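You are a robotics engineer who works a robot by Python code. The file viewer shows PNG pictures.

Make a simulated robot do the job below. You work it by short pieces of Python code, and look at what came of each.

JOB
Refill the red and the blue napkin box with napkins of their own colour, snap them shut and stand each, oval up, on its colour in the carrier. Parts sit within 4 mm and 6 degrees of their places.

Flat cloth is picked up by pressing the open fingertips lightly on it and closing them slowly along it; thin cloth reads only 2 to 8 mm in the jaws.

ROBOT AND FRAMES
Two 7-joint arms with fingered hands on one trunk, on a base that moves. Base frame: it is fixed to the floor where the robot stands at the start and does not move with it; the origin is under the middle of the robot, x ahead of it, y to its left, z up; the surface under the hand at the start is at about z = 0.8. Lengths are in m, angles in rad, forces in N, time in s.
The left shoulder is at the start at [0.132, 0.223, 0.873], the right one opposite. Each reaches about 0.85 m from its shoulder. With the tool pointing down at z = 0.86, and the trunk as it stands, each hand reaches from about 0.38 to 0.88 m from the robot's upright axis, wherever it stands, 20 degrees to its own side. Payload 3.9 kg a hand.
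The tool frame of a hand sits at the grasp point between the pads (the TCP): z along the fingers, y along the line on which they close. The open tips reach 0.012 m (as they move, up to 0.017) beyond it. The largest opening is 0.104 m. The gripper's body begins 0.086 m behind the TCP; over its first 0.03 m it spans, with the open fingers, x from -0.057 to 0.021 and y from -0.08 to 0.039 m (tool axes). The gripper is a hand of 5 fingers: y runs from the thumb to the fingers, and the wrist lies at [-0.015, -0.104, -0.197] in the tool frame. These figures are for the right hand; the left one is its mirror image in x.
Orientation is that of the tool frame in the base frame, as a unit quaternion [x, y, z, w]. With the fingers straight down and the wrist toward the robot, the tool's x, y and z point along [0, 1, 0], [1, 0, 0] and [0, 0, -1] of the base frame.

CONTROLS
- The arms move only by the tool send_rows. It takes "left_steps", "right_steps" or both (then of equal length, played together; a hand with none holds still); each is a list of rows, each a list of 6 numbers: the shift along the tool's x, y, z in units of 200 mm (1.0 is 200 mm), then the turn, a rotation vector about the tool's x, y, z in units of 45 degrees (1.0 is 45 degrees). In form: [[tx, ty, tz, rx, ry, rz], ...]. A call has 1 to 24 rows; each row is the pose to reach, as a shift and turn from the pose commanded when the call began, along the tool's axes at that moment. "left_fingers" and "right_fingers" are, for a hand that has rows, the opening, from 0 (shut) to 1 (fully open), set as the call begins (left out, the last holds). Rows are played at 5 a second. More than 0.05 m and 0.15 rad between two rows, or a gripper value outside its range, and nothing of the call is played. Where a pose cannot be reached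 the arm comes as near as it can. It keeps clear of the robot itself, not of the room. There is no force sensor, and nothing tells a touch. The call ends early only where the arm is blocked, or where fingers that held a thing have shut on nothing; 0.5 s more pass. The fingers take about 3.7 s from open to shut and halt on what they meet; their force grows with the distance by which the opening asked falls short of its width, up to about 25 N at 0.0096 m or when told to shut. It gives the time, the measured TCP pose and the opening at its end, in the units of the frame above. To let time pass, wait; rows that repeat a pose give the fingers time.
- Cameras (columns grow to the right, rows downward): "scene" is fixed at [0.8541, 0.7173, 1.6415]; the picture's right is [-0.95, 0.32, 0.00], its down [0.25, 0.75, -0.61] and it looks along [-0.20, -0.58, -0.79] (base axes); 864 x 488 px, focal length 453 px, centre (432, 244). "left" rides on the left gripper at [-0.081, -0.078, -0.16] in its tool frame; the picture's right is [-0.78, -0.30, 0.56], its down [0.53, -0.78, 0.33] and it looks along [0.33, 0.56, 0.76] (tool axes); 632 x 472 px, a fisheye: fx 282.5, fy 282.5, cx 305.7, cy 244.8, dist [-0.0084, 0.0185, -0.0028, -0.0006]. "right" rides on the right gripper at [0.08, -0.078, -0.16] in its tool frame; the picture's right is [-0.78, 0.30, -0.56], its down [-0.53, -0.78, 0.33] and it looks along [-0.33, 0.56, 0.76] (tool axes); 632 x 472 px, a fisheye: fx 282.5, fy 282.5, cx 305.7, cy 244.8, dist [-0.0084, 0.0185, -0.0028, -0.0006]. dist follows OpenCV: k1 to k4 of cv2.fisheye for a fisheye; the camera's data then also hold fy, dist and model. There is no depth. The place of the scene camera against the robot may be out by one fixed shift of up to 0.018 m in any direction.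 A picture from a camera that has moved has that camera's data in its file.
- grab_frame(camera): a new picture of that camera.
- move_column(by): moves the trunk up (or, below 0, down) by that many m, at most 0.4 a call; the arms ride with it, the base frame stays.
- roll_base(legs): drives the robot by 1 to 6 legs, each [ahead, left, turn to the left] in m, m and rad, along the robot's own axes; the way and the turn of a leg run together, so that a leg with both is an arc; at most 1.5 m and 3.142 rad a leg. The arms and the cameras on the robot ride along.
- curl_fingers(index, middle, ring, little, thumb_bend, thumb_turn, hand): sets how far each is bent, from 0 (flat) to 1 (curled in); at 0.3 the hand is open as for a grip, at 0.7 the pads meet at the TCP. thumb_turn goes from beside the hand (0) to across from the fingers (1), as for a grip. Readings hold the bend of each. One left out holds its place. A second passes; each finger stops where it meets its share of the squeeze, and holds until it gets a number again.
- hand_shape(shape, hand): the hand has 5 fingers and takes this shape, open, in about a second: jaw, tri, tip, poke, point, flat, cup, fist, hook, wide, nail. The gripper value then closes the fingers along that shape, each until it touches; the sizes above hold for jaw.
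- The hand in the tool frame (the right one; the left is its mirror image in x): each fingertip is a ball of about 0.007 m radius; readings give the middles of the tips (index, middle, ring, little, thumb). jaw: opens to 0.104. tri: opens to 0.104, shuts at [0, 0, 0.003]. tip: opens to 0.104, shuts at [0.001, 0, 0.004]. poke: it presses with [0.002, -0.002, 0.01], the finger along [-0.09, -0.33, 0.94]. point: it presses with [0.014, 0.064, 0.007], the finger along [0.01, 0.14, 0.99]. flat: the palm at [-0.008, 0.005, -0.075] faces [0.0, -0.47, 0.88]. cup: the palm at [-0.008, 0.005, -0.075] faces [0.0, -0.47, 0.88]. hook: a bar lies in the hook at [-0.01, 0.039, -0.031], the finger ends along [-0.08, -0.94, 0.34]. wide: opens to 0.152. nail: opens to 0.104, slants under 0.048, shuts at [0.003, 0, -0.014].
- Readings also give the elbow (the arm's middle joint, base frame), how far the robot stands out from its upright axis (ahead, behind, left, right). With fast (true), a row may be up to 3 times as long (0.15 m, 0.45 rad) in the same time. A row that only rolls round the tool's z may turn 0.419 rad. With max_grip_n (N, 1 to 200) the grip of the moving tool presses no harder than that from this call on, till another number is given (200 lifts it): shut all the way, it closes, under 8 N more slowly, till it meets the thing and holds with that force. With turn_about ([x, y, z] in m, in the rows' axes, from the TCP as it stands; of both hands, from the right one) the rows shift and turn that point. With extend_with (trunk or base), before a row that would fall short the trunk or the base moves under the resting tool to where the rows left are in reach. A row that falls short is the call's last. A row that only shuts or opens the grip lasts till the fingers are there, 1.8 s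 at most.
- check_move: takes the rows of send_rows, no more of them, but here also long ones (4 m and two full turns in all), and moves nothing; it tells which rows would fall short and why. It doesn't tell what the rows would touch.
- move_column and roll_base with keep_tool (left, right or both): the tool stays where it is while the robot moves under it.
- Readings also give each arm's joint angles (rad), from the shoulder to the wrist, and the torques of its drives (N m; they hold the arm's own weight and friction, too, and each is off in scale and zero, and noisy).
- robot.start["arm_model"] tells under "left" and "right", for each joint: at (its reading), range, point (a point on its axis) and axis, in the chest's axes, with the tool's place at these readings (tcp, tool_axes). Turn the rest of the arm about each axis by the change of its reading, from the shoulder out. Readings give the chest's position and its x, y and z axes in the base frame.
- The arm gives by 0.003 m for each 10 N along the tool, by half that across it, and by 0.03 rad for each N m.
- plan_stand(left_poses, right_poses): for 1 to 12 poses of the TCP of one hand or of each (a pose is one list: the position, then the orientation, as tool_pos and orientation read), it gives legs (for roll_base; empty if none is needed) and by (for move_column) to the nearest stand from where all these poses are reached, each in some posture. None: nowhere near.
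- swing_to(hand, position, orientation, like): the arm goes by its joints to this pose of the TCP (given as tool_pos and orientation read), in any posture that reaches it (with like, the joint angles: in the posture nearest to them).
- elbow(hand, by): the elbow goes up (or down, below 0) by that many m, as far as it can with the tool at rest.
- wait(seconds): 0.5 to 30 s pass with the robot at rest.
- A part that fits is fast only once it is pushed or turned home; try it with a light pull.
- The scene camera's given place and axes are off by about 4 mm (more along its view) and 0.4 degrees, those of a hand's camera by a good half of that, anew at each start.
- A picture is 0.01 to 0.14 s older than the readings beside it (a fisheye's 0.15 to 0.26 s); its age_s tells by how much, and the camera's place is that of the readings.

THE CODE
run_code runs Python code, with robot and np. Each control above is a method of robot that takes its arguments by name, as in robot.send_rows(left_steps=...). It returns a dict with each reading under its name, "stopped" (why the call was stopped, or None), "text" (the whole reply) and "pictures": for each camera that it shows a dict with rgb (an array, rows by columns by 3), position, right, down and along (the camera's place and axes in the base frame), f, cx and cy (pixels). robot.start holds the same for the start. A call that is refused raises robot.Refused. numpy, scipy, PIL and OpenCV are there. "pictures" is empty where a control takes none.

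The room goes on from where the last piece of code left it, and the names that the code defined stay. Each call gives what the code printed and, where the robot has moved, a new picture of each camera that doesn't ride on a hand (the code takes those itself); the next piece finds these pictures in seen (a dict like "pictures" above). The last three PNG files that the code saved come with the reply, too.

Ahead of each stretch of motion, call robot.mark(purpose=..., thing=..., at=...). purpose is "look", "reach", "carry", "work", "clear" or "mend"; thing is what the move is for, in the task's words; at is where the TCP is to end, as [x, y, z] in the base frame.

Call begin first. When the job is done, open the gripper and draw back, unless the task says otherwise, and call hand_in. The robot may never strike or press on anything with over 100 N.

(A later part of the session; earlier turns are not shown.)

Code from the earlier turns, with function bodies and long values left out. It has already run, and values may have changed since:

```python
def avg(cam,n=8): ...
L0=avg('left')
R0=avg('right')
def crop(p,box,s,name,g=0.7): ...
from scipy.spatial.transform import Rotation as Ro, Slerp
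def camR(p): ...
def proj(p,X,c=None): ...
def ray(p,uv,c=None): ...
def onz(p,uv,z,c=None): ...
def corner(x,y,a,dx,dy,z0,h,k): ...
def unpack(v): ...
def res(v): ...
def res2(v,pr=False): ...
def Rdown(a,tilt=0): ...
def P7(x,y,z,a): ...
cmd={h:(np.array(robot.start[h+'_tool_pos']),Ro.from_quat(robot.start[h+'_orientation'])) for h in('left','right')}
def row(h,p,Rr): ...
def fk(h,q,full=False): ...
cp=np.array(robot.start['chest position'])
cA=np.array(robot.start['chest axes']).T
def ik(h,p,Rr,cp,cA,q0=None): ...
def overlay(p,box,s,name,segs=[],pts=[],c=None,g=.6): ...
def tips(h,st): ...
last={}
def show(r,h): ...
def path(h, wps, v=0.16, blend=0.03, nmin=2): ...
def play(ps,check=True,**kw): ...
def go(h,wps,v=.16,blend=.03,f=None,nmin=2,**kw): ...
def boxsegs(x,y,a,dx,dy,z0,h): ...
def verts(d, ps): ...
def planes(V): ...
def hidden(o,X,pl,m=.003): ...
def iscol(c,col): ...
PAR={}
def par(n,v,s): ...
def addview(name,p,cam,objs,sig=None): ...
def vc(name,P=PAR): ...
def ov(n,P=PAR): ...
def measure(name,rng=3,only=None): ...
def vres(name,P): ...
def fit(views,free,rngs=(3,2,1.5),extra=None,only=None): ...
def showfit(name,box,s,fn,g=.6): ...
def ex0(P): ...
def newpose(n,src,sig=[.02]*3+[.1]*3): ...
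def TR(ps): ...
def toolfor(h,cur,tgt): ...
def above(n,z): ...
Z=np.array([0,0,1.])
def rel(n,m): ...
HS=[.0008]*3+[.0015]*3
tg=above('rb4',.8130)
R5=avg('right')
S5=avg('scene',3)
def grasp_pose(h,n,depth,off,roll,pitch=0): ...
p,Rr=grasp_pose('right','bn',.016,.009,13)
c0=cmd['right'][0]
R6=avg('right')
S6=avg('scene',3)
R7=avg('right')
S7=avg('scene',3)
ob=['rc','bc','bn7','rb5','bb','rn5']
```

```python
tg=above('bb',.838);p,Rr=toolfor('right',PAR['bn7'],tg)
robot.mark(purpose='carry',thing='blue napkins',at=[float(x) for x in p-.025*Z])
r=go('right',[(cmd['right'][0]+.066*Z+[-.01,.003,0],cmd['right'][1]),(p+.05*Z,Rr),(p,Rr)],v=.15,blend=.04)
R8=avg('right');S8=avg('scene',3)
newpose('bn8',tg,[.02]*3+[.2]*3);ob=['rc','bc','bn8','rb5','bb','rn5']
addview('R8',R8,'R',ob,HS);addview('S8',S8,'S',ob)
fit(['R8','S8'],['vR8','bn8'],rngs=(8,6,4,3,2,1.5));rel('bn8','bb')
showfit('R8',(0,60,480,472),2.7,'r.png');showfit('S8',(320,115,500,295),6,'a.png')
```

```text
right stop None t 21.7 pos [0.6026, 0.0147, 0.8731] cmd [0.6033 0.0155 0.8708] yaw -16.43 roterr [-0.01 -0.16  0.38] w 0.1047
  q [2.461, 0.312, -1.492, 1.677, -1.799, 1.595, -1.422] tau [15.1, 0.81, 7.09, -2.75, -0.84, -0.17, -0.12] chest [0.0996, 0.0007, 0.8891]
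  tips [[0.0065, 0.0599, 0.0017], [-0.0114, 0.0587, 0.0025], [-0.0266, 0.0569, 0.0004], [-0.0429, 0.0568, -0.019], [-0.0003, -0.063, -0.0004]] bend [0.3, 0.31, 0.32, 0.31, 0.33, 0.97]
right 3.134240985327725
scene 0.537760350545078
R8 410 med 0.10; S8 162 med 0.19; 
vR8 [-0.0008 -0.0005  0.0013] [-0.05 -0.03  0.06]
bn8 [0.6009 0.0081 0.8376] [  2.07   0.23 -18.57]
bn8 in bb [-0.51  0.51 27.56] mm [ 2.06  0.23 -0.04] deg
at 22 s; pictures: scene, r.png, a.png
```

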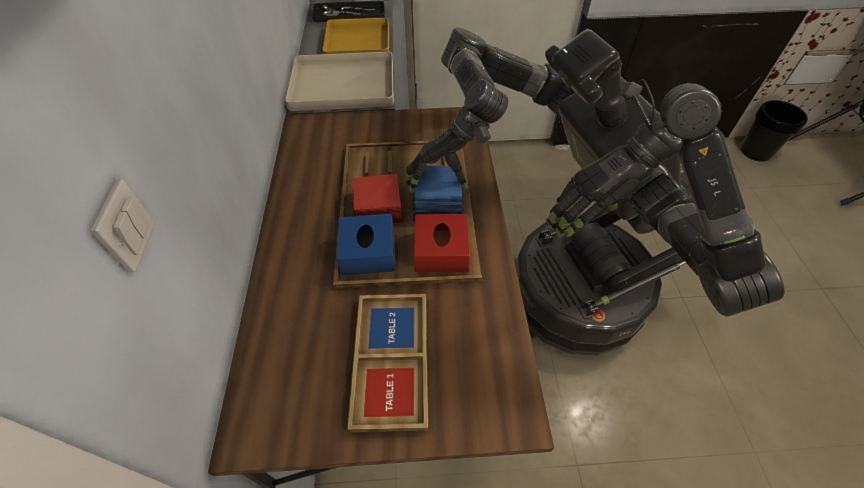

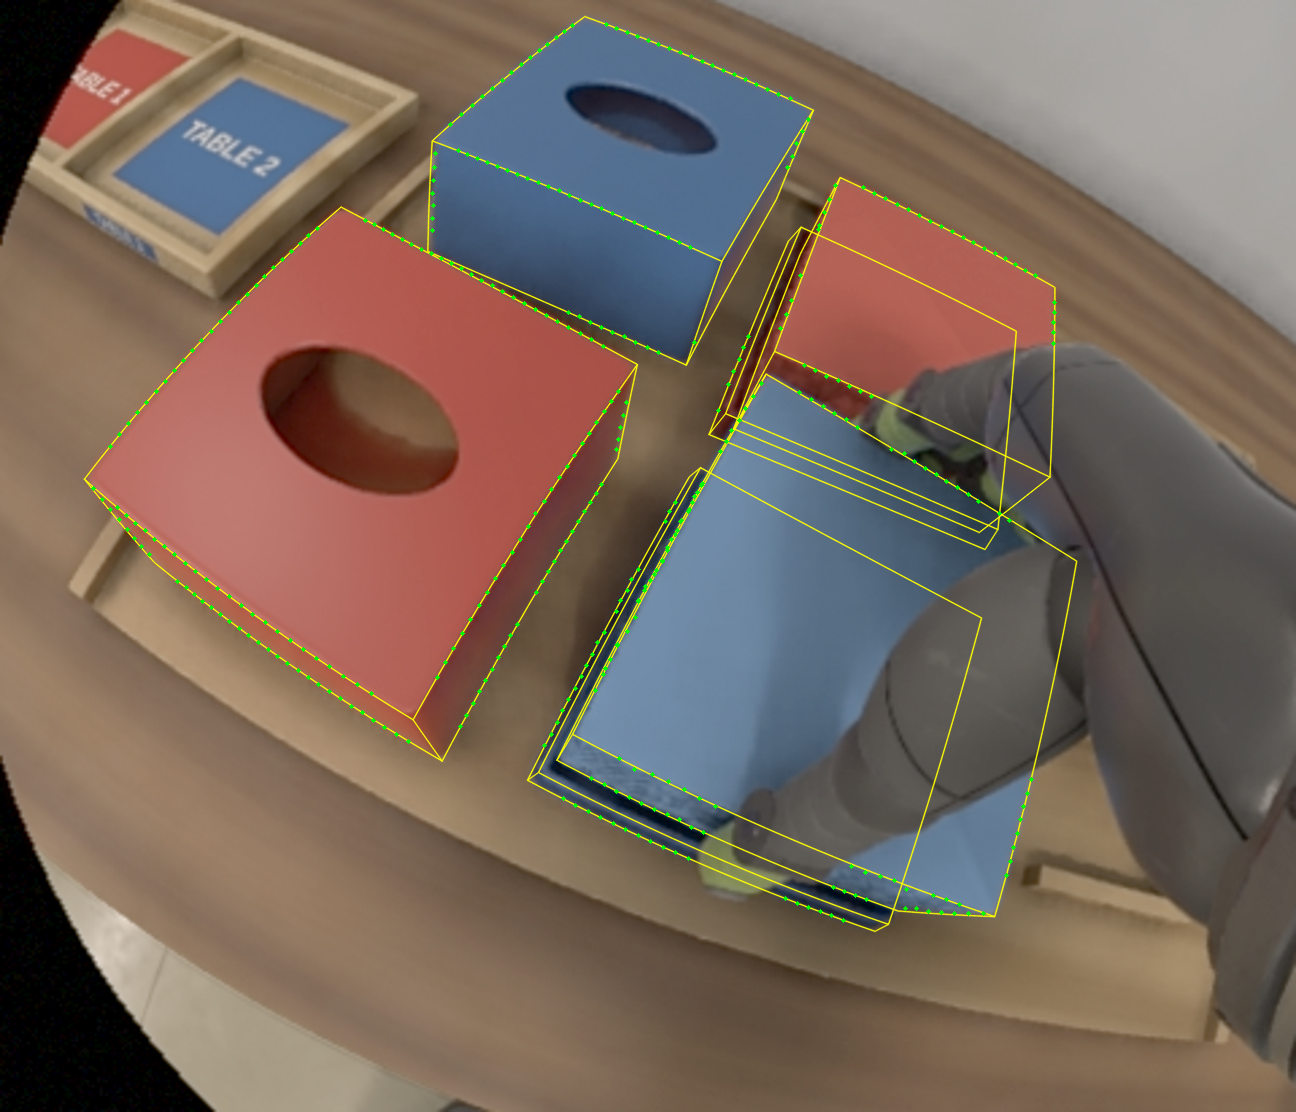

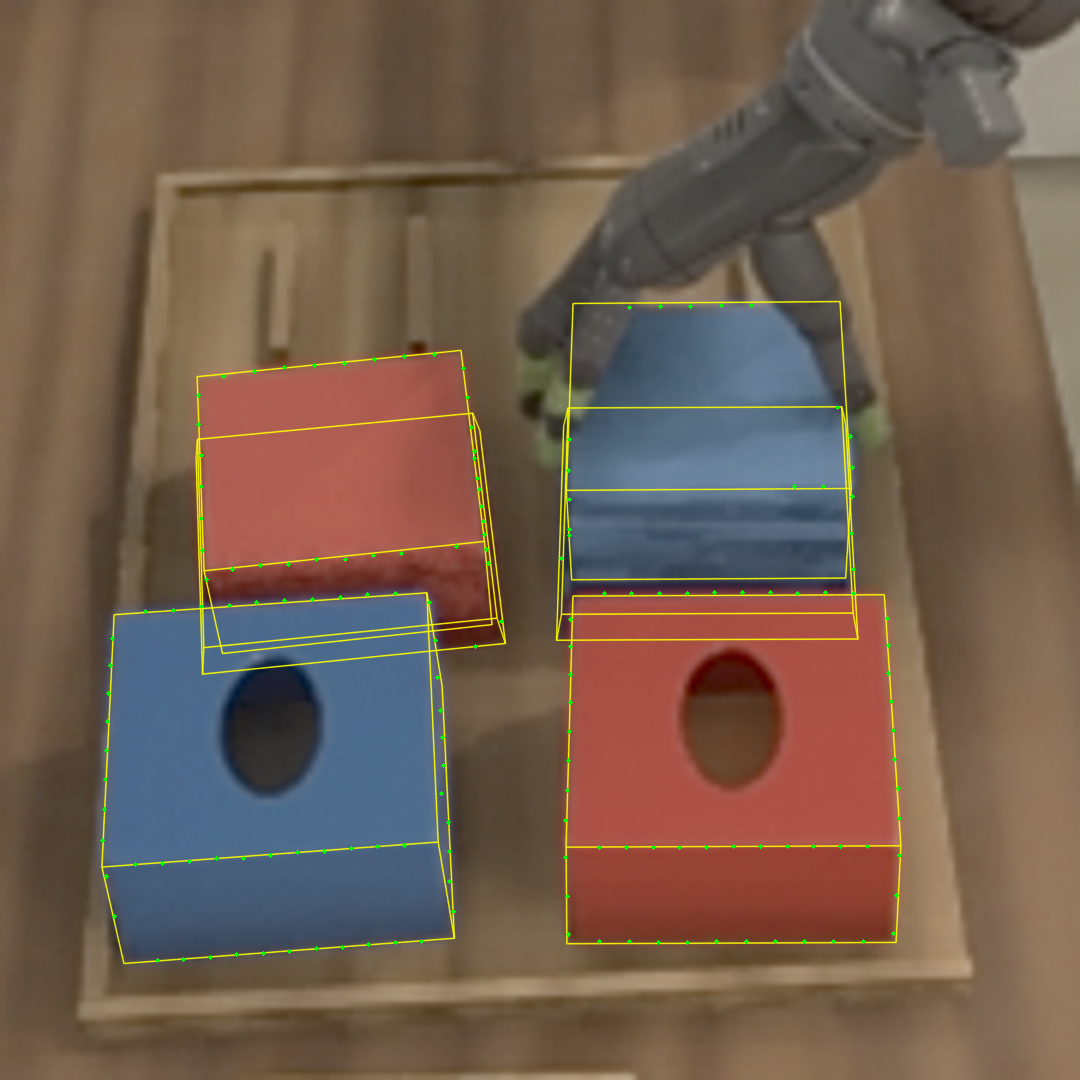

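```python
tg=above('bb',.8128);p,Rr=toolfor('right',PAR['bn8'],tg)
r=go('right',[(p+.014*Z,Rr),(p,Rr)],v=.05,blend=.004)
R9=avg('right');S9=avg('scene',3)
FLAT=[.003,.003,.0001,.0005,.0005,.03]
newpose('bn9',tg,[.02]*3+[.2]*3);par('bb9',PAR['bb'],FLAT);ob=['rc','bc','bn9','rb5','bb9','rn5']
addview('R9',R9,'R',ob,HS);addview('S9',S9,'S',ob)
fit(['R9','S9'],['vR9','bn9','bb9'],rngs=(6,4,3,2,1.5));rel('bn9','bb9');rel('bb9','bb')
showfit('R9',(0,60,480,472),2.7,'r.png')
# stand for the left arm
lq=[grasp_pose('left','rc',.016,.009,13),grasp_pose('left','bc',.016,.009,13)]
for x,y,a in[(.744,-.03,-11.3),(.601,.008,-18.5),(.799,.297,-17.3),(.838,.421,-17.3)]:
    par('rcT',[x,y,.812,0,0,np.radians(a)],1);lq.append(grasp_pose('left','rcT',.016,.009,13))
for b in[(0,0,0),(.08,0,0),(.1,.03,0),(.12,0,0),(.1,0,-.15)]:
    Rz=Ro.from_euler('z',b[2]).as_matrix();c2=Rz@cp+[b[0],b[1],0];A2=Rz@cA;print(b)
    for q,Rq in lq:
        for dz in(0,.075):
            x,e,m=ik('left',q+dz*Z,Rq,c2,A2);print('  ',q+dz*Z,np.round(x,2),round(e,3),round(m.min(),2),m.argmin(),np.round(c2+A2@fk('left',x,True)[2][3],2))
```

```text
right stop None t 22.9 pos [0.605, 0.0166, 0.8491] cmd [0.6039 0.016  0.8457] yaw -16.54 roterr [ 0.18 -0.39  0.24] w 0.1049
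  q [2.433, 0.297, -1.525, 1.695, -1.833, 1.592, -1.4] tau [15.24, 1.38, 7.13, -2.09, -0.92, -0.12, 0.0] chest [0.0998, 0.0007, 0.889]
  tips [[0.0065, 0.0599, 0.0017], [-0.0114, 0.0587, 0.0025], [-0.026, 0.058, -0.0002], [-0.0428, 0.0594, -0.0217], [-0.001, -0.0619, 0.0007]] bend [0.3, 0.3, 0.31, 0.29, 0.34, 0.97]
right 3.3910779706482375
scene 0.5387411758956685
R9 339 med 0.11; S9 166 med 0.18; 
vR9 [-0.0002 -0.0007 -0.0022] [ 0.01 -0.02  0.08]
bn9 [0.6018 0.0072 0.8148] [ -0.21  -0.3  -17.12]
bb9 [0.6012 0.0073 0.8101] [  0.02   0.   -18.55]
bn9 in bb9 [0.6  0.11 4.73] mm [-0.23 -0.3   1.43] deg
bb9 in bb [ 0.01 -0.13  0.  ] mm [-0.    0.   -0.03] deg
(0, 0, 0)
   [0.6385 0.1392 0.8512] [ 2.36  0.79 -1.52  1.65  1.64 -1.19  0.66] 0.0 0.61 0 [0.36 0.44 0.95]
   [0.6385 0.1392 0.9262] [ 2.43  0.71 -1.4   1.5   1.71 -1.36  0.61] 0.0 0.54 0 [0.37 0.42 0.98]
   [0.7981 0.0887 0.8509] [ 2.27  0.26 -1.46  0.72  1.63 -1.18  0.32] 0.0 0.66 1 [0.44 0.29 0.95]
   [0.7981 0.0887 0.9259] [ 2.38  0.06 -1.33  0.31  1.6  -1.33  0.12] 0.0 0.28 3 [0.44 0.22 0.99]
   [ 0.7432 -0.039   0.8534] [ 2.3   0.14 -1.5   0.96  1.49 -1.18  0.76] 0.0 0.54 1 [0.45 0.25 0.97]
   [ 0.7432 -0.039   0.9284] [ 2.45  0.04 -1.53  0.73  1.66 -1.26  0.62] 0.0 0.44 1 [0.43 0.22 1.01]
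   [ 0.5991 -0.0009  0.8534] [ 2.39  0.5  -1.51  1.72  1.51 -1.21  1.05] 0.0 0.58 0 [0.41 0.36 0.98]
   [ 0.5991 -0.0009  0.9284] [ 2.48  0.45 -1.41  1.56  1.62 -1.34  0.95] 0.0 0.49 0 [0.4  0.35 1.01]
   [0.7973 0.2881 0.8534] [ 2.26  0.43 -1.36  0.4   1.75 -1.34 -0.25] 0.0 0.37 3 [0.43 0.34 0.95]
   [0.7973 0.2881 0.9284] [ 2.4   0.29 -1.21  0.13  1.6  -1.45 -0.34] 0.012 0.09 3 [0.43 0.3  1.  ]
   [0.8363 0.4121 0.8534] [ 2.26  0.46 -1.09  0.13  1.55 -1.32 -0.55] 0.045 0.09 3 [0.42 0.35 0.95]
   [0.8363 0.4121 0.9284] [ 2.36  0.44 -0.95  0.13  1.36 -1.39 -0.5 ] 0.059 0.09 3 [0.41 0.35 0.98]
(0.08, 0, 0)
   [0.6385 0.1392 0.8512] [ 2.42  0.94 -1.51  1.96  1.64 -1.22  0.85] 0.0 0.54 0 [0.41 0.48 0.96]
   [0.6385 0.1392 0.9262] [ 2.46  0.85 -1.34  1.81  1.72 -1.41  0.8 ] 0.0 0.51 0 [0.42 0.46 0.97]
   [0.7981 0.0887 0.8509] [ 2.32  0.51 -1.52  1.29  1.58 -1.17  0.66] 0.0 0.65 0 [0.49 0.37 0.96]
   [0.7981 0.0887 0.9259] [ 2.39  0.43 -1.4   1.12  1.6  -1.34  0.58] 0.0 0.58 0 [0.5  0.34 0.99]
   [ 0.7432 -0.039   0.8534] [ 2.36  0.3  -1.53  1.41  1.45 -1.22  1.06] 0.0 0.6 0 [0.51 0.3  0.98]
   [ 0.7432 -0.039   0.9284] [ 2.44  0.24 -1.42  1.24  1.52 -1.36  0.95] 0.0 0.53 0 [0.51 0.28 1.01]
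   [ 0.5991 -0.0009  0.8534] [ 2.44  0.57 -1.47  2.    1.5  -1.28  1.28] 0.0 0.52 3 [0.47 0.38 0.99]
   [ 0.5991 -0.0009  0.9284] [ 2.52  0.52 -1.35  1.84  1.64 -1.41  1.17] 0.0 0.45 0 [0.47 0.37 1.02]
   [0.7973 0.2881 0.8534] [ 2.28  0.82 -1.45  1.14  1.77 -1.27  0.12] 0.0 0.68 0 [0.44 0.45 0.94]
   [0.7973 0.2881 0.9284] [ 2.38  0.71 -1.37  0.95  1.75 -1.44  0.07] 0.0 0.57 5 [0.46 0.42 0.97]
   [0.8363 0.4121 0.8534] [ 2.3   0.55 -1.34  0.21  1.79 -1.46 -0.53] 0.0 0.17 3 [0.49 0.38 0.96]
   [0.8363 0.4121 0.9284] [ 2.41  0.49 -1.    0.13  1.41 -1.55 -0.52] 0.015 0.09 3 [0.48 0.36 1.  ]
(0.1, 0.03, 0)
   [0.6385 0.1392 0.8512] [ 2.45  0.89 -1.51  2.03  1.61 -1.22  0.98] 0.0 0.48 3 [0.43 0.49 0.97]
   [0.6385 0.1392 0.9262] [ 2.5   0.81 -1.37  1.87  1.73 -1.39  0.91] 0.0 0.46 0 [0.44 0.48 0.99]
   [0.7981 0.0887 0.8509] [ 2.34  0.49 -1.54  1.37  1.55 -1.17  0.78] 0.0 0.63 0 [0.52 0.39 0.97]
   [0.7981 0.0887 0.9259] [ 2.39  0.41 -1.4   1.21  1.57 -1.34  0.69] 0.0 0.57 0 [0.52 0.37 0.99]
   [ 0.7432 -0.039   0.8534] [ 2.38  0.24 -1.54  1.44  1.44 -1.23  1.15] 0.0 0.58 0 [0.53 0.31 0.99]
   [ 0.7432 -0.039   0.9284] [ 2.47  0.19 -1.44  1.27  1.52 -1.35  1.03] 0.0 0.5 0 [0.53 0.29 1.02]
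   [ 0.5991 -0.0009  0.8534] [ 2.44  0.48 -1.45  2.01  1.48 -1.31  1.38] 0.0 0.5 3 [0.5  0.39 1.  ]
   [ 0.5991 -0.0009  0.9284] [ 2.49  0.43 -1.29  1.85  1.6  -1.46  1.27] 0.0 0.48 0 [0.5  0.37 1.02]
   [0.7973 0.2881 0.8534] [ 2.28  0.85 -1.43  1.3   1.73 -1.26  0.25] 0.0 0.69 0 [0.46 0.49 0.93]
   [0.7973 0.2881 0.9284] [ 2.4   0.75 -1.39  1.13  1.76 -1.41  0.21] 0.0 0.57 0 [0.47 0.46 0.97]
   [0.8363 0.4121 0.8534] [ 2.23  0.77 -1.29  0.75  1.74 -1.41 -0.22] 0.0 0.6 5 [0.47 0.47 0.93]
   [0.8363 0.4121 0.9284] [ 2.44  0.59 -1.47  0.38  1.87 -1.52 -0.35] 0.0 0.35 3 [0.49 0.42 0.99]
(0.12, 0, 0)
   [0.6385 0.1392 0.8512] [ 2.46  1.   -1.5   2.1   1.65 -1.24  0.94] 0.0 0.41 3 [0.43 0.49 0.96]
   [0.6385 0.1392 0.9262] [ 2.48  0.91 -1.31  1.94  1.75 -1.44  0.89] 0.0 0.48 0 [0.44 0.47 0.97]
   [0.7981 0.0887 0.8509] [ 2.35  0.6  -1.54  1.49  1.56 -1.18  0.79] 0.0 0.62 0 [0.52 0.39 0.96]
   [0.7981 0.0887 0.9259] [ 2.42  0.53 -1.43  1.33  1.62 -1.34  0.71] 0.0 0.54 0 [0.52 0.37 0.99]
   [ 0.7432 -0.039   0.8534] [ 2.4   0.35 -1.54  1.58  1.45 -1.24  1.19] 0.0 0.56 0 [0.54 0.32 0.99]
   [ 0.7432 -0.039   0.9284] [ 2.49  0.3  -1.45  1.42  1.55 -1.35  1.08] 0.0 0.48 0 [0.54 0.3  1.02]
   [ 0.5991 -0.0009  0.8534] [ 2.37  0.57 -1.33  2.12  1.48 -1.4   1.38] 0.0 0.39 3 [0.52 0.38 0.97]
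   [ 0.5991 -0.0009  0.9284] [ 2.51  0.53 -1.27  1.96  1.64 -1.47  1.28] 0.0 0.46 0 [0.51 0.37 1.01]
   [0.7973 0.2881 0.8534] [ 2.29  0.94 -1.44  1.36  1.75 -1.27  0.22] 0.0 0.68 0 [0.45 0.48 0.93]
   [0.7973 0.2881 0.9284] [ 2.4   0.84 -1.39  1.19  1.77 -1.43  0.19] 0.0 0.56 0 [0.47 0.46 0.96]
   [0.8363 0.4121 0.8534] [ 2.19  0.84 -1.19  0.79  1.69 -1.46 -0.25] 0.0 0.55 5 [0.48 0.46 0.92]
   [0.8363 0.4121 0.9284] [ 2.44  0.68 -1.44  0.47  1.84 -1.55 -0.36] 0.0 0.43 3 [0.5  0.41 0.98]
(0.1, 0, -0.15)
   [0.6385 0.1392 0.8512] [ 2.39  1.21 -1.39  2.14  1.64 -1.35  0.9 ] 0.0 0.38 3 [0.43 0.48 0.93]
   [0.6385 0.1392 0.9262] [ 2.48  1.1  -1.27  1.97  1.74 -1.52  0.87] 0.0 0.49 0 [0.45 0.46 0.95]
   [0.7981 0.0887 0.8509] [ 2.33  0.82 -1.49  1.56  1.52 -1.25  0.78] 0.0 0.64 0 [0.52 0.39 0.95]
   [0.7981 0.0887 0.9259] [ 2.4   0.73 -1.37  1.4   1.56 -1.41  0.7 ] 0.0 0.57 0 [0.53 0.37 0.97]
   [ 0.7432 -0.039   0.8534] [ 2.4   0.57 -1.55  1.67  1.42 -1.28  1.19] 0.0 0.57 0 [0.55 0.32 0.98]
   [ 0.7432 -0.039   0.9284] [ 2.48  0.5  -1.45  1.51  1.52 -1.41  1.09] 0.0 0.49 0 [0.55 0.3  1.01]
   [ 0.5991 -0.0009  0.8534] [ 2.39  0.78 -1.34  2.19  1.5  -1.43  1.37] 0.0 0.33 3 [0.52 0.38 0.97]
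   [ 0.5991 -0.0009  0.9284] [ 2.57  0.73 -1.34  2.02  1.67 -1.49  1.28] 0.0 0.4 0 [0.51 0.37 1.01]
   [0.7973 0.2881 0.8534] [ 2.24  1.14 -1.33  1.38  1.7  -1.35  0.19] 0.0 0.66 5 [0.46 0.46 0.91]
   [0.7973 0.2881 0.9284] [ 2.41  1.03 -1.33  1.21  1.71 -1.51  0.17] 0.0 0.5 5 [0.47 0.44 0.95]
   [0.8363 0.4121 0.8534] [ 2.23  1.02 -1.23  0.78  1.7  -1.48 -0.29] 0.0 0.53 5 [0.48 0.44 0.92]
   [0.8363 0.4121 0.9284] [ 2.49  0.85 -1.44  0.45  1.76 -1.59 -0.4 ] 0.0 0.42 3 [0.5  0.4  0.98]
at 23 s; pictures: scene, r.png
```

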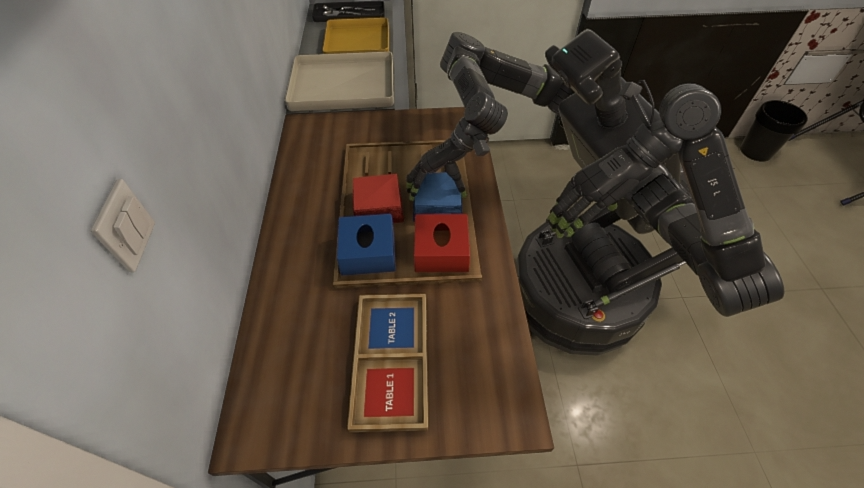

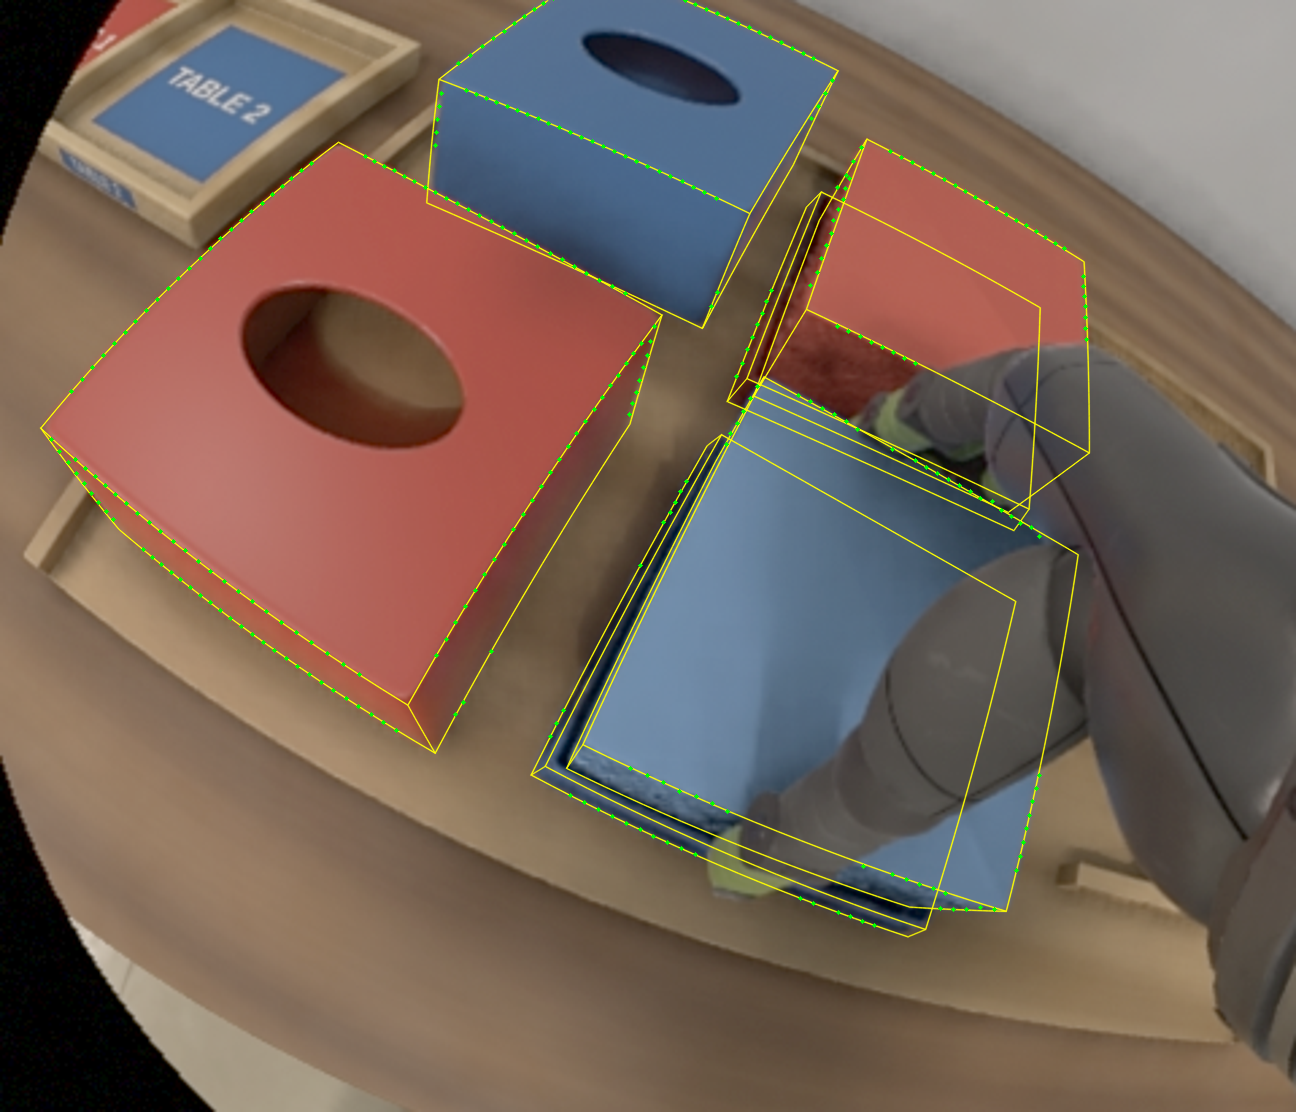

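```python
def camat(h,p,Rr):
    ref={'left':L0,'right':R0}[h];p0=np.array(robot.start[h+'_tool_pos']);r0=Ro.from_quat(robot.start[h+'_orientation']);d=Rr*r0.inv()
    q=dict(ref);q['position']=np.array(p)+d.apply(ref['position']-p0)
    for k in('right','down','along'):q[k]=d.apply(ref[k])
    return q
def Rr_(a,roll):
    return Ro.from_rotvec(np.array([np.cos(np.radians(a)),np.sin(np.radians(a)),0])*np.radians(roll))*Rdown(a)
for P_,a,ro in[((.64,-.28,.92),10,12),((.64,-.26,.92),15,12),((.62,-.26,.91),20,12),((.64,-.24,.91),10,12)]:
    q=camat('right',P_,Rr_(a,ro))
    x,e,m=ik('right',np.array(P_)-[.12,.02,0],Rr_(a,ro),cp,cA)
    print(P_,a,q['position'],proj(q,ov('bb')).round(0).tolist(),proj(q,PAR['rb'][:3]).round(0),x.round(2),m.min())
print(camat('left',*lq[2])['position'],camat('left',*lq[3])['position'])
```

```text
(0.64, -0.28, 0.92) 10 [ 0.5553 -0.2463  1.094 ] [[84.0, 144.0], [110.0, 207.0], [24.0, 256.0], [7.0, 182.0], [87.0, 149.0], [115.0, 214.0], [28.0, 264.0], [10.0, 188.0]] [[157. 149.]] [ 2.31  1.23 -1.09  1.87 -1.41  1.59 -2.53] 0.4126749183274936
(0.64, -0.26, 0.92) 15 [ 0.5527 -0.2338  1.094 ] [[109.0, 141.0], [133.0, 207.0], [41.0, 249.0], [29.0, 173.0], [111.0, 146.0], [137.0, 214.0], [45.0, 257.0], [31.0, 178.0]] [[182. 152.]] [ 2.31  1.2  -1.11  1.87 -1.37  1.57 -2.57] 0.43156395818949944
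(0.62, -0.26, 0.91) 20 [ 0.5307 -0.2415  1.084 ] [[138.0, 121.0], [158.0, 184.0], [62.0, 216.0], [57.0, 144.0], [140.0, 127.0], [161.0, 192.0], [64.0, 225.0], [58.0, 150.0]] [[209. 138.]] [ 2.22  1.24 -1.01  1.92 -1.32  1.57 -2.64] 0.36380363408760896
(0.64, -0.24, 0.91) 10 [ 0.5553 -0.2063  1.084 ] [[98.0, 152.0], [132.0, 222.0], [39.0, 277.0], [16.0, 194.0], [101.0, 158.0], [137.0, 229.0], [43.0, 285.0], [19.0, 200.0]] [[177. 158.]] [ 2.2   1.15 -0.98  1.95 -1.47  1.62 -2.4 ] 0.39211242155072035
[ 0.6601 -0.0659  1.026 ] [ 0.5133 -0.0171  1.026 ]
at 23 s; pictures: none, as the robot has not moved
```

```python
robot.mark(purpose='clear',thing='blue napkins',at=[.51,-.29,.92])
c0,Rc=cmd['right']
r=play({'right':[(c0-.002*Z,Rc)]*4},right_fingers=.82)
r=go('right',[(c0+.07*Z,Rc),([.51,-.29,.92],Rr_(14,12))],v=.18,blend=.03)
b0=np.array(r['robot x, y, heading'])
p,Rr=grasp_pose('left','rc',.016,.009,13)
robot.mark(purpose='reach',thing='red box cover',at=[float(x) for x in p])
r=robot.roll_base(legs=[[.12,.02,0]]);print(r['text'])
b1=np.array(r['robot x, y, heading']);d=Ro.from_euler('z',b1[2]-b0[2])
for h in cmd: cmd[h]=(d.apply(cmd[h][0]-[*b0[:2],0])+[*b1[:2],0],d*cmd[h][1]);show(r,h)
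R10=avg('right');S10=avg('scene',3);L10=avg('left')
ob=['rc','bc','bn10','rb5','bb10','rn5'];newpose('bn10',above('bn9',.8125));par('bb10',PAR['bb'],FLAT)
addview('R10',R10,'R',ob,[.003]*3+[.004]*3);addview('L10',L10,'L',ob,[.003]*3+[.004]*3);addview('S10',S10,'S',ob)
fit(['R10','L10','S10'],['vR10','vL10','bn10','bb10'],rngs=(6,4,3,2,1.5));rel('bn10','bb10');rel('bb10','bb')
showfit('R10',(0,0,400,330),3,'r.png');showfit('L10',(232,30,632,360),3,'l.png')
```

```text
right stop None t 24.0 pos [0.6036, 0.0176, 0.8465] cmd [0.6039 0.016  0.8437] yaw -16.54 roterr [ 0.18 -0.39  0.24] w 0.1242
  q [2.431, 0.297, -1.527, 1.698, -1.834, 1.592, -1.396] tau [15.29, 0.31, 6.96, -2.27, -0.85, -0.04, -0.01] chest [0.0996, 0.0007, 0.8891]
  tips [[0.0066, 0.0689, -0.0026], [-0.0115, 0.0694, -0.0012], [-0.0268, 0.0688, -0.0045], [-0.0427, 0.0668, -0.0268], [-0.0003, -0.07, -0.004]] bend [0.24, 0.24, 0.24, 0.18, 0.0, 1.0]
right stop None t 28.0 pos [0.5112, -0.288, 0.9215] cmd [ 0.51 -0.29  0.92] yaw 14.03 roterr [ 0.12 -0.15  0.03] w 0.1239
  q [2.436, 1.25, -1.23, 1.894, -1.333, 1.545, -2.567] tau [8.42, -5.02, 6.24, -1.81, -0.26, -0.84, -0.02] chest [0.0999, -0.0005, 0.889]
  tips [[0.0066, 0.0689, -0.0026], [-0.0115, 0.0694, -0.0012], [-0.027, 0.0702, -0.0065], [-0.0427, 0.0668, -0.0268], [-0.0003, -0.07, -0.004]] bend [0.24, 0.24, 0.23, 0.16, 0.0, 1.0]
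clock: 29.9
left_tool_pos: [0.5575, 0.3323, 1.0394]
left_orientation: [0.707, 0.707, -0.001, 0.001]
left_width: 0.1038
left_shape: jaw
left_bend: [0.3, 0.3, 0.3, 0.3, 0.3, 0.97]
left_fingertips: [[-0.0058, 0.0578, 0.0028], [0.0114, 0.0588, 0.004], [0.0283, 0.0602, 0.0004], [0.0431, 0.0566, -0.0194], [0.0, -0.0595, 0.0014]]
left_joint angles: [2.855, 1.07, -1.257, 1.777, 1.773, -2.016, 0.768]
left_joint torques: [6.77, -6.15, 2.97, -2.58, -0.58, 0.62, -0.04]
left_elbow: [0.3643, 0.5212, 1.0043]
right_tool_pos: [0.6288, -0.2683, 0.9209]
right_orientation: [0.612, 0.784, 0.066, -0.081]
right_width: 0.1239
right_shape: wide
right_bend: [0.24, 0.24, 0.23, 0.16, 0.0, 1.0]
right_fingertips: [[0.0066, 0.0689, -0.0026], [-0.0115, 0.0694, -0.0012], [-0.027, 0.0702, -0.0065], [-0.0427, 0.0668, -0.0268], [-0.0003, -0.07, -0.004]]
right_joint angles: [2.438, 1.25, -1.23, 1.895, -1.332, 1.545, -2.566]
right_joint torques: [8.32, -4.55, 5.87, -1.85, -0.3, -0.87, -0.09]
right_elbow: [0.3571, -0.5067, 0.9264]
trunk travel left (down, up): [-0.033, 0.359]
robot x, y, heading: [0.1162, 0.0186, -0.003]
stands out: [0.597, 0.461, 0.574, 0.599]
chest position: [0.2177, 0.019, 0.8879]
chest axes: [[0.8986, 0.0, -0.4387], [0.0001, 1.0, 0.0002], [0.4387, -0.0002, 0.8986]]
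left stop None t 29.9 pos [0.5575, 0.3323, 1.0394] cmd [0.5561 0.3312 1.0385] yaw 0.00 roterr [0. 0. 0.] w 0.1038
  q [2.855, 1.07, -1.257, 1.777, 1.773, -2.016, 0.768] tau [6.77, -6.15, 2.97, -2.58, -0.58, 0.62, -0.04] chest [0.2177, 0.019, 0.8879]
  tips [[-0.0058, 0.0578, 0.0028], [0.0114, 0.0588, 0.004], [0.0283, 0.0602, 0.0004], [0.0431, 0.0566, -0.0194], [0.0, -0.0595, 0.0014]] bend [0.3, 0.3, 0.3, 0.3, 0.3, 0.97]
right stop None t 29.9 pos [0.6288, -0.2683, 0.9209] cmd [ 0.6267 -0.272   0.92  ] yaw 14.02 roterr [ 0.05 -0.24  0.02] w 0.1239
  q [2.438, 1.25, -1.23, 1.895, -1.332, 1.545, -2.566] tau [8.32, -4.55, 5.87, -1.85, -0.3, -0.87, -0.09] chest [0.2177, 0.019, 0.8879]
  tips [[0.0066, 0.0689, -0.0026], [-0.0115, 0.0694, -0.0012], [-0.027, 0.0702, -0.0065], [-0.0427, 0.0668, -0.0268], [-0.0003, -0.07, -0.004]] bend [0.24, 0.24, 0.23, 0.16, 0.0, 1.0]
right 4.122507312767023
scene 0.5379184154584287
left 3.9178530482847096
R10 262 med 0.10; L10 261 med 0.17; S10 176 med 0.17; 
vR10 [ 0.0003 -0.0021  0.0026] [-0.16 -0.08  0.09]
vL10 [-0.0004 -0.0016  0.0016] [-0.14  0.14  0.05]
bn10 [0.6012 0.0077 0.8124] [  0.39  -0.38 -17.92]
bb10 [0.6013 0.0075 0.8101] [  0.02   0.   -18.57]
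bn10 in bb10 [-0.14  0.24  2.37] mm [ 0.37 -0.38  0.65] deg
bb10 in bb [0.04 0.01 0.01] mm [-0.    0.   -0.04] deg
at 30 s; pictures: scene, r.png, l.png
```

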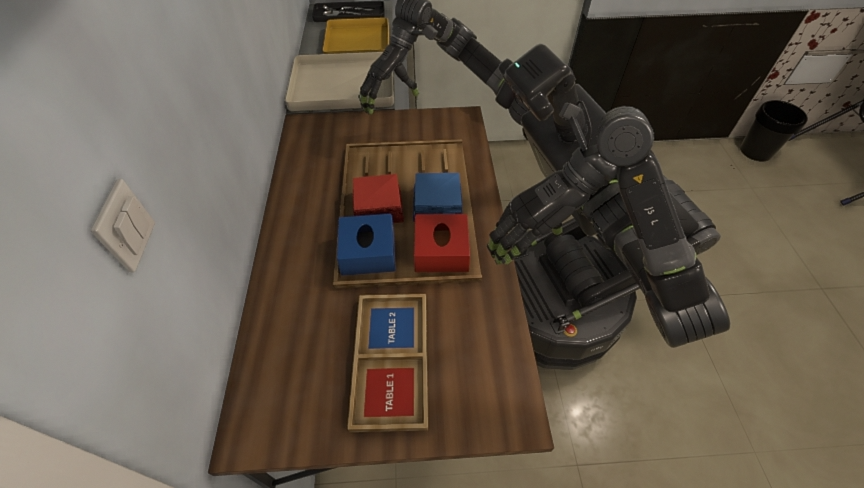

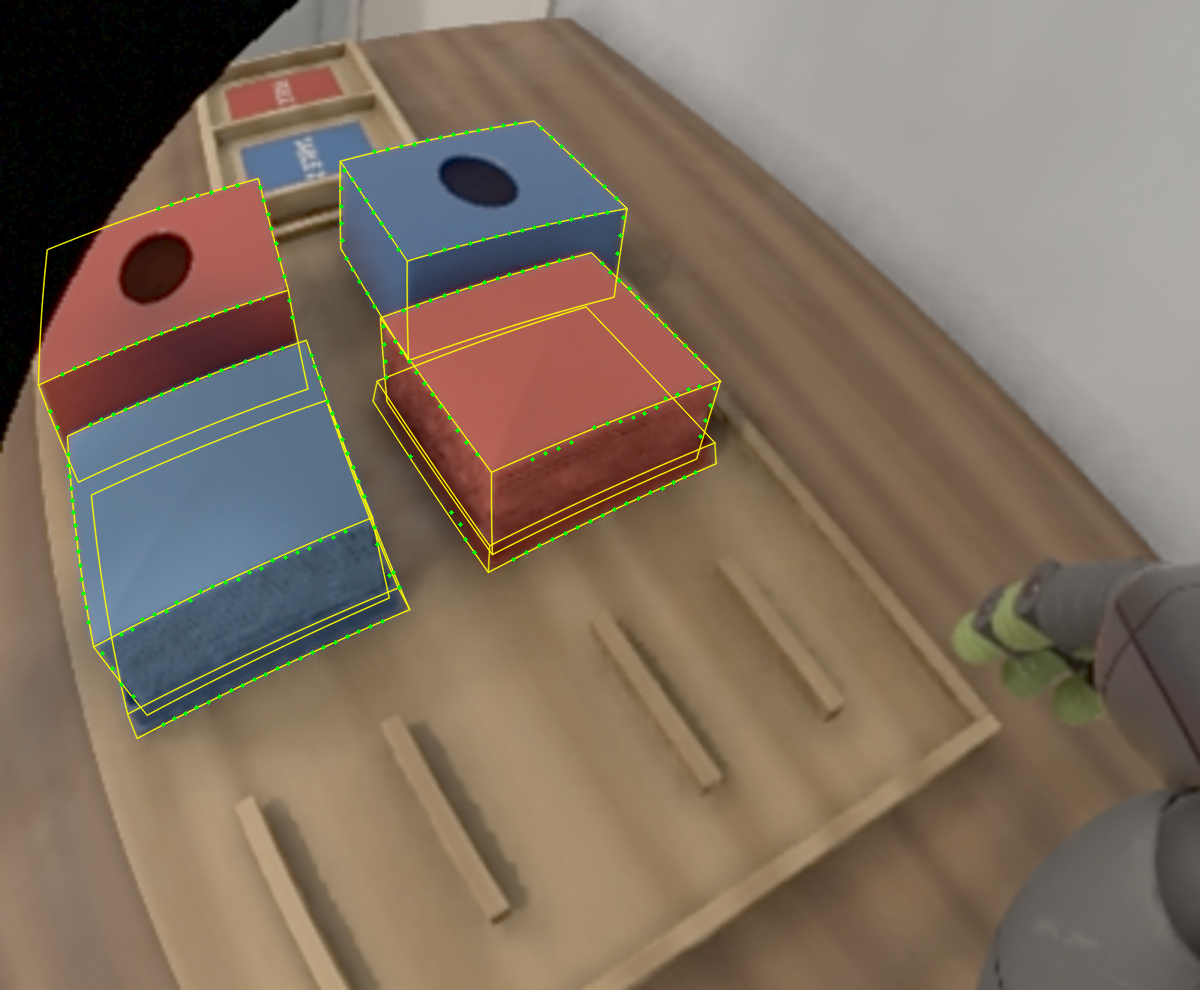

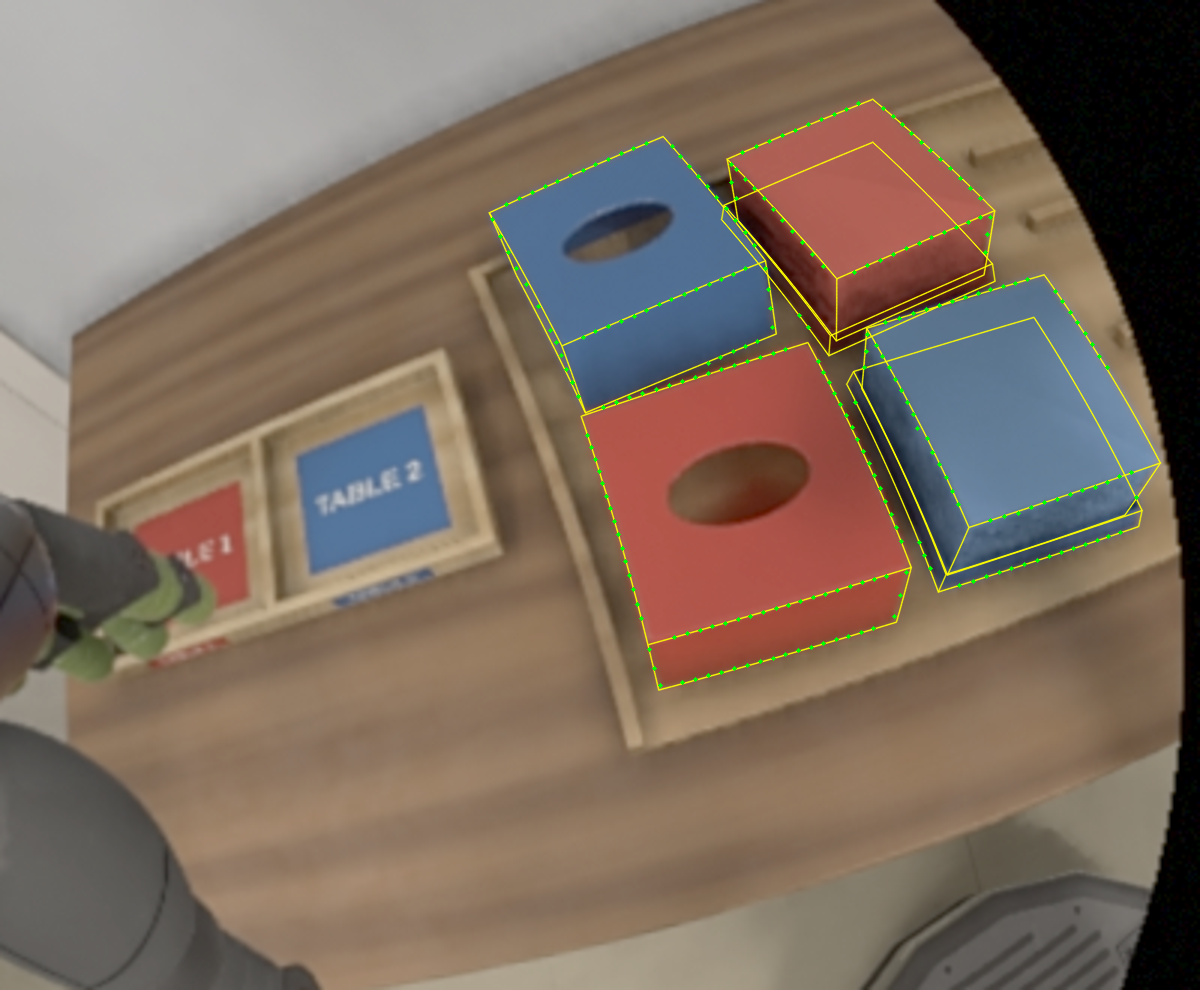

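```python
cmd['left']=(np.array([.5575,.3323,1.039]),cmd['left'][1]);cmd['right']=(np.array([.628,-.270,.92]),cmd['right'][1])
p,Rr=grasp_pose('left','rc',.021,.008,14)
r=robot.hand_shape(shape='wide',hand='left')
r=go('left',[(p+.09*Z,Rr),(p+.028*Z,Rr)],v=.18,blend=.05,f=.95)
L11=avg('left');S11=avg('scene',3)
ob=['rc','bc','bn10','rb5','bb10','rn5']
addview('L11',L11,'L',ob,[.003]*3+[.004]*3)
fit(['L11'],['vL11'],rngs=(6,4,3,2,1.5));print('cam shift',camR(L11)@PAR['vL11'][:3])
showfit('L11',(152,0,632,472),2.5,'l.png')
```

```text
left stop None t 34.3 pos [0.6386, 0.1391, 0.874] cmd [0.6388 0.1401 0.8742] yaw -18.22 roterr [0.12 0.12 0.26] w 0.1444
  q [2.407, 0.929, -1.356, 2.056, 1.662, -1.333, 0.977] tau [10.93, -1.57, 5.74, -2.85, -0.43, 0.62, -0.06] chest [0.2181, 0.0186, 0.8883]
  tips [[-0.0055, 0.0777, -0.0112], [0.0115, 0.0783, -0.0099], [0.0287, 0.0798, -0.0125], [0.0456, 0.0749, -0.0353], [-0.0002, -0.0803, -0.0117]] bend [0.18, 0.18, 0.15, 0.04, 0.0, 1.0]
left 2.0004056345872674
scene 0.538176429723718
L11 249 med 0.18; 
vL11 [0.0011 0.0002 0.0011] [-0.    0.16 -0.08]
cam shift [-0.0001 -0.0007 -0.0014]
at 34 s; pictures: scene, l.png
```

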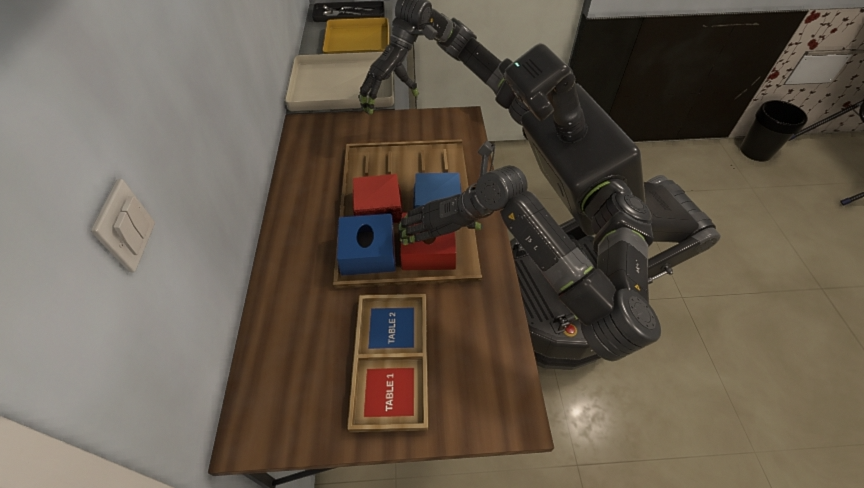

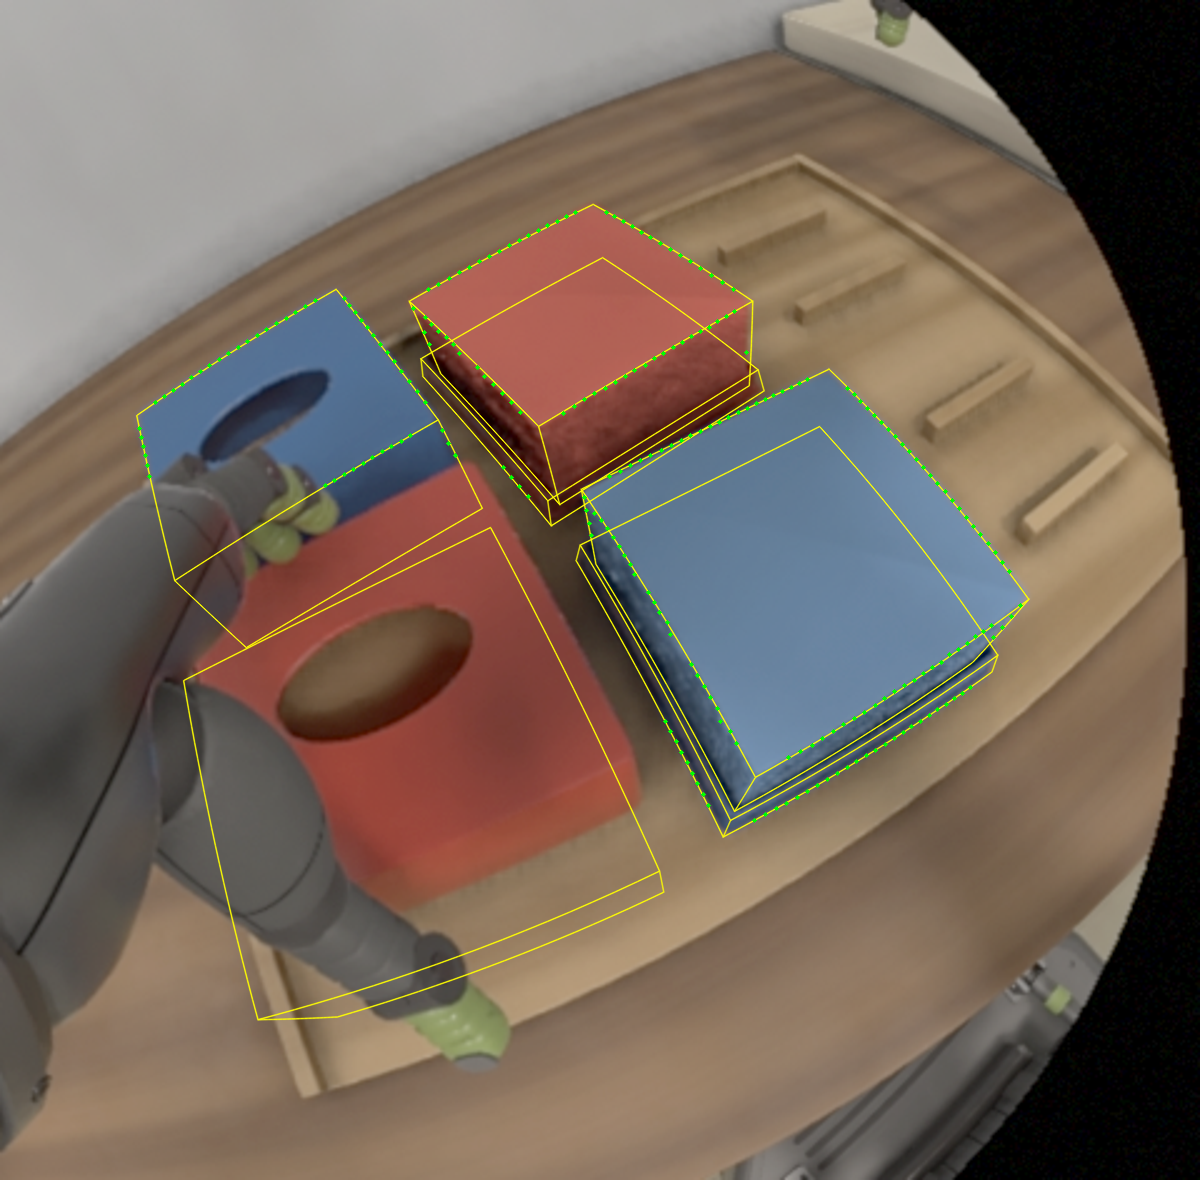

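```python
L12=avg('left');S12=avg('scene',3);R12=avg('right')
q=PAR['rc'].copy();q[:2]+=.031*np.array([np.cos(q[5]),np.sin(q[5])]);par('rc12',q,[.02,.02,.001,.01,.01,.2]);par('bc12',PAR['bc'],FLAT)
ob=['rc12','bc12','bn10','rb5','bb10','rn5']
WS=[.003]*3+[.004]*3
addview('L12',L12,'L',ob,WS);addview('R12',R12,'R',ob,WS);addview('S12',S12,'S',ob)
fit(['L12','R12','S12'],['vL12','vR12','rc12','bc12'],rngs=(7,5,4,3,2,1.5));rel('rc12','rc');rel('bc12','bc');rel('bc12','rc12')
showfit('L12',(152,0,632,472),2.5,'l.png');showfit('R12',(0,0,400,330),3,'r.png');showfit('S12',(320,140,500,295),6,'a.png')
print(tips('left',last))
```

```text
left 2.111564700049003
scene 0.5371323848549062
right 3.404550635582654
L12 332 med 0.15; R12 255 med 0.12; S12 137 med 0.18; 
vL12 [0.0011 0.0002 0.0012] [ 0.03  0.16 -0.01]
vR12 [-0.0006  0.0006 -0.0004] [-0.12  0.09  0.04]
rc12 [0.6664 0.1324 0.8097] [ -0.11   0.3  -17.83]
bc12 [0.7995 0.0973 0.8096] [ -0.    -0.02 -13.55]
rc12 in rc [29.67 -6.52 -0.08] mm [-0.1   0.33  0.65] deg
bc12 in bc [ 0.34 -0.29  0.02] mm [-0.   -0.   -0.08] deg
bc12 in rc12 [137.45   7.35   0.56] mm [ 0.09 -0.32  4.28] deg
[[0.7116 0.1123 0.886 ]
 [0.7172 0.1275 0.8806]
 [0.7241 0.1435 0.879 ]
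 [0.7263 0.1658 0.8971]
 [0.5632 0.1667 0.8856]]
at 34 s; pictures: l.png, r.png, a.png
```

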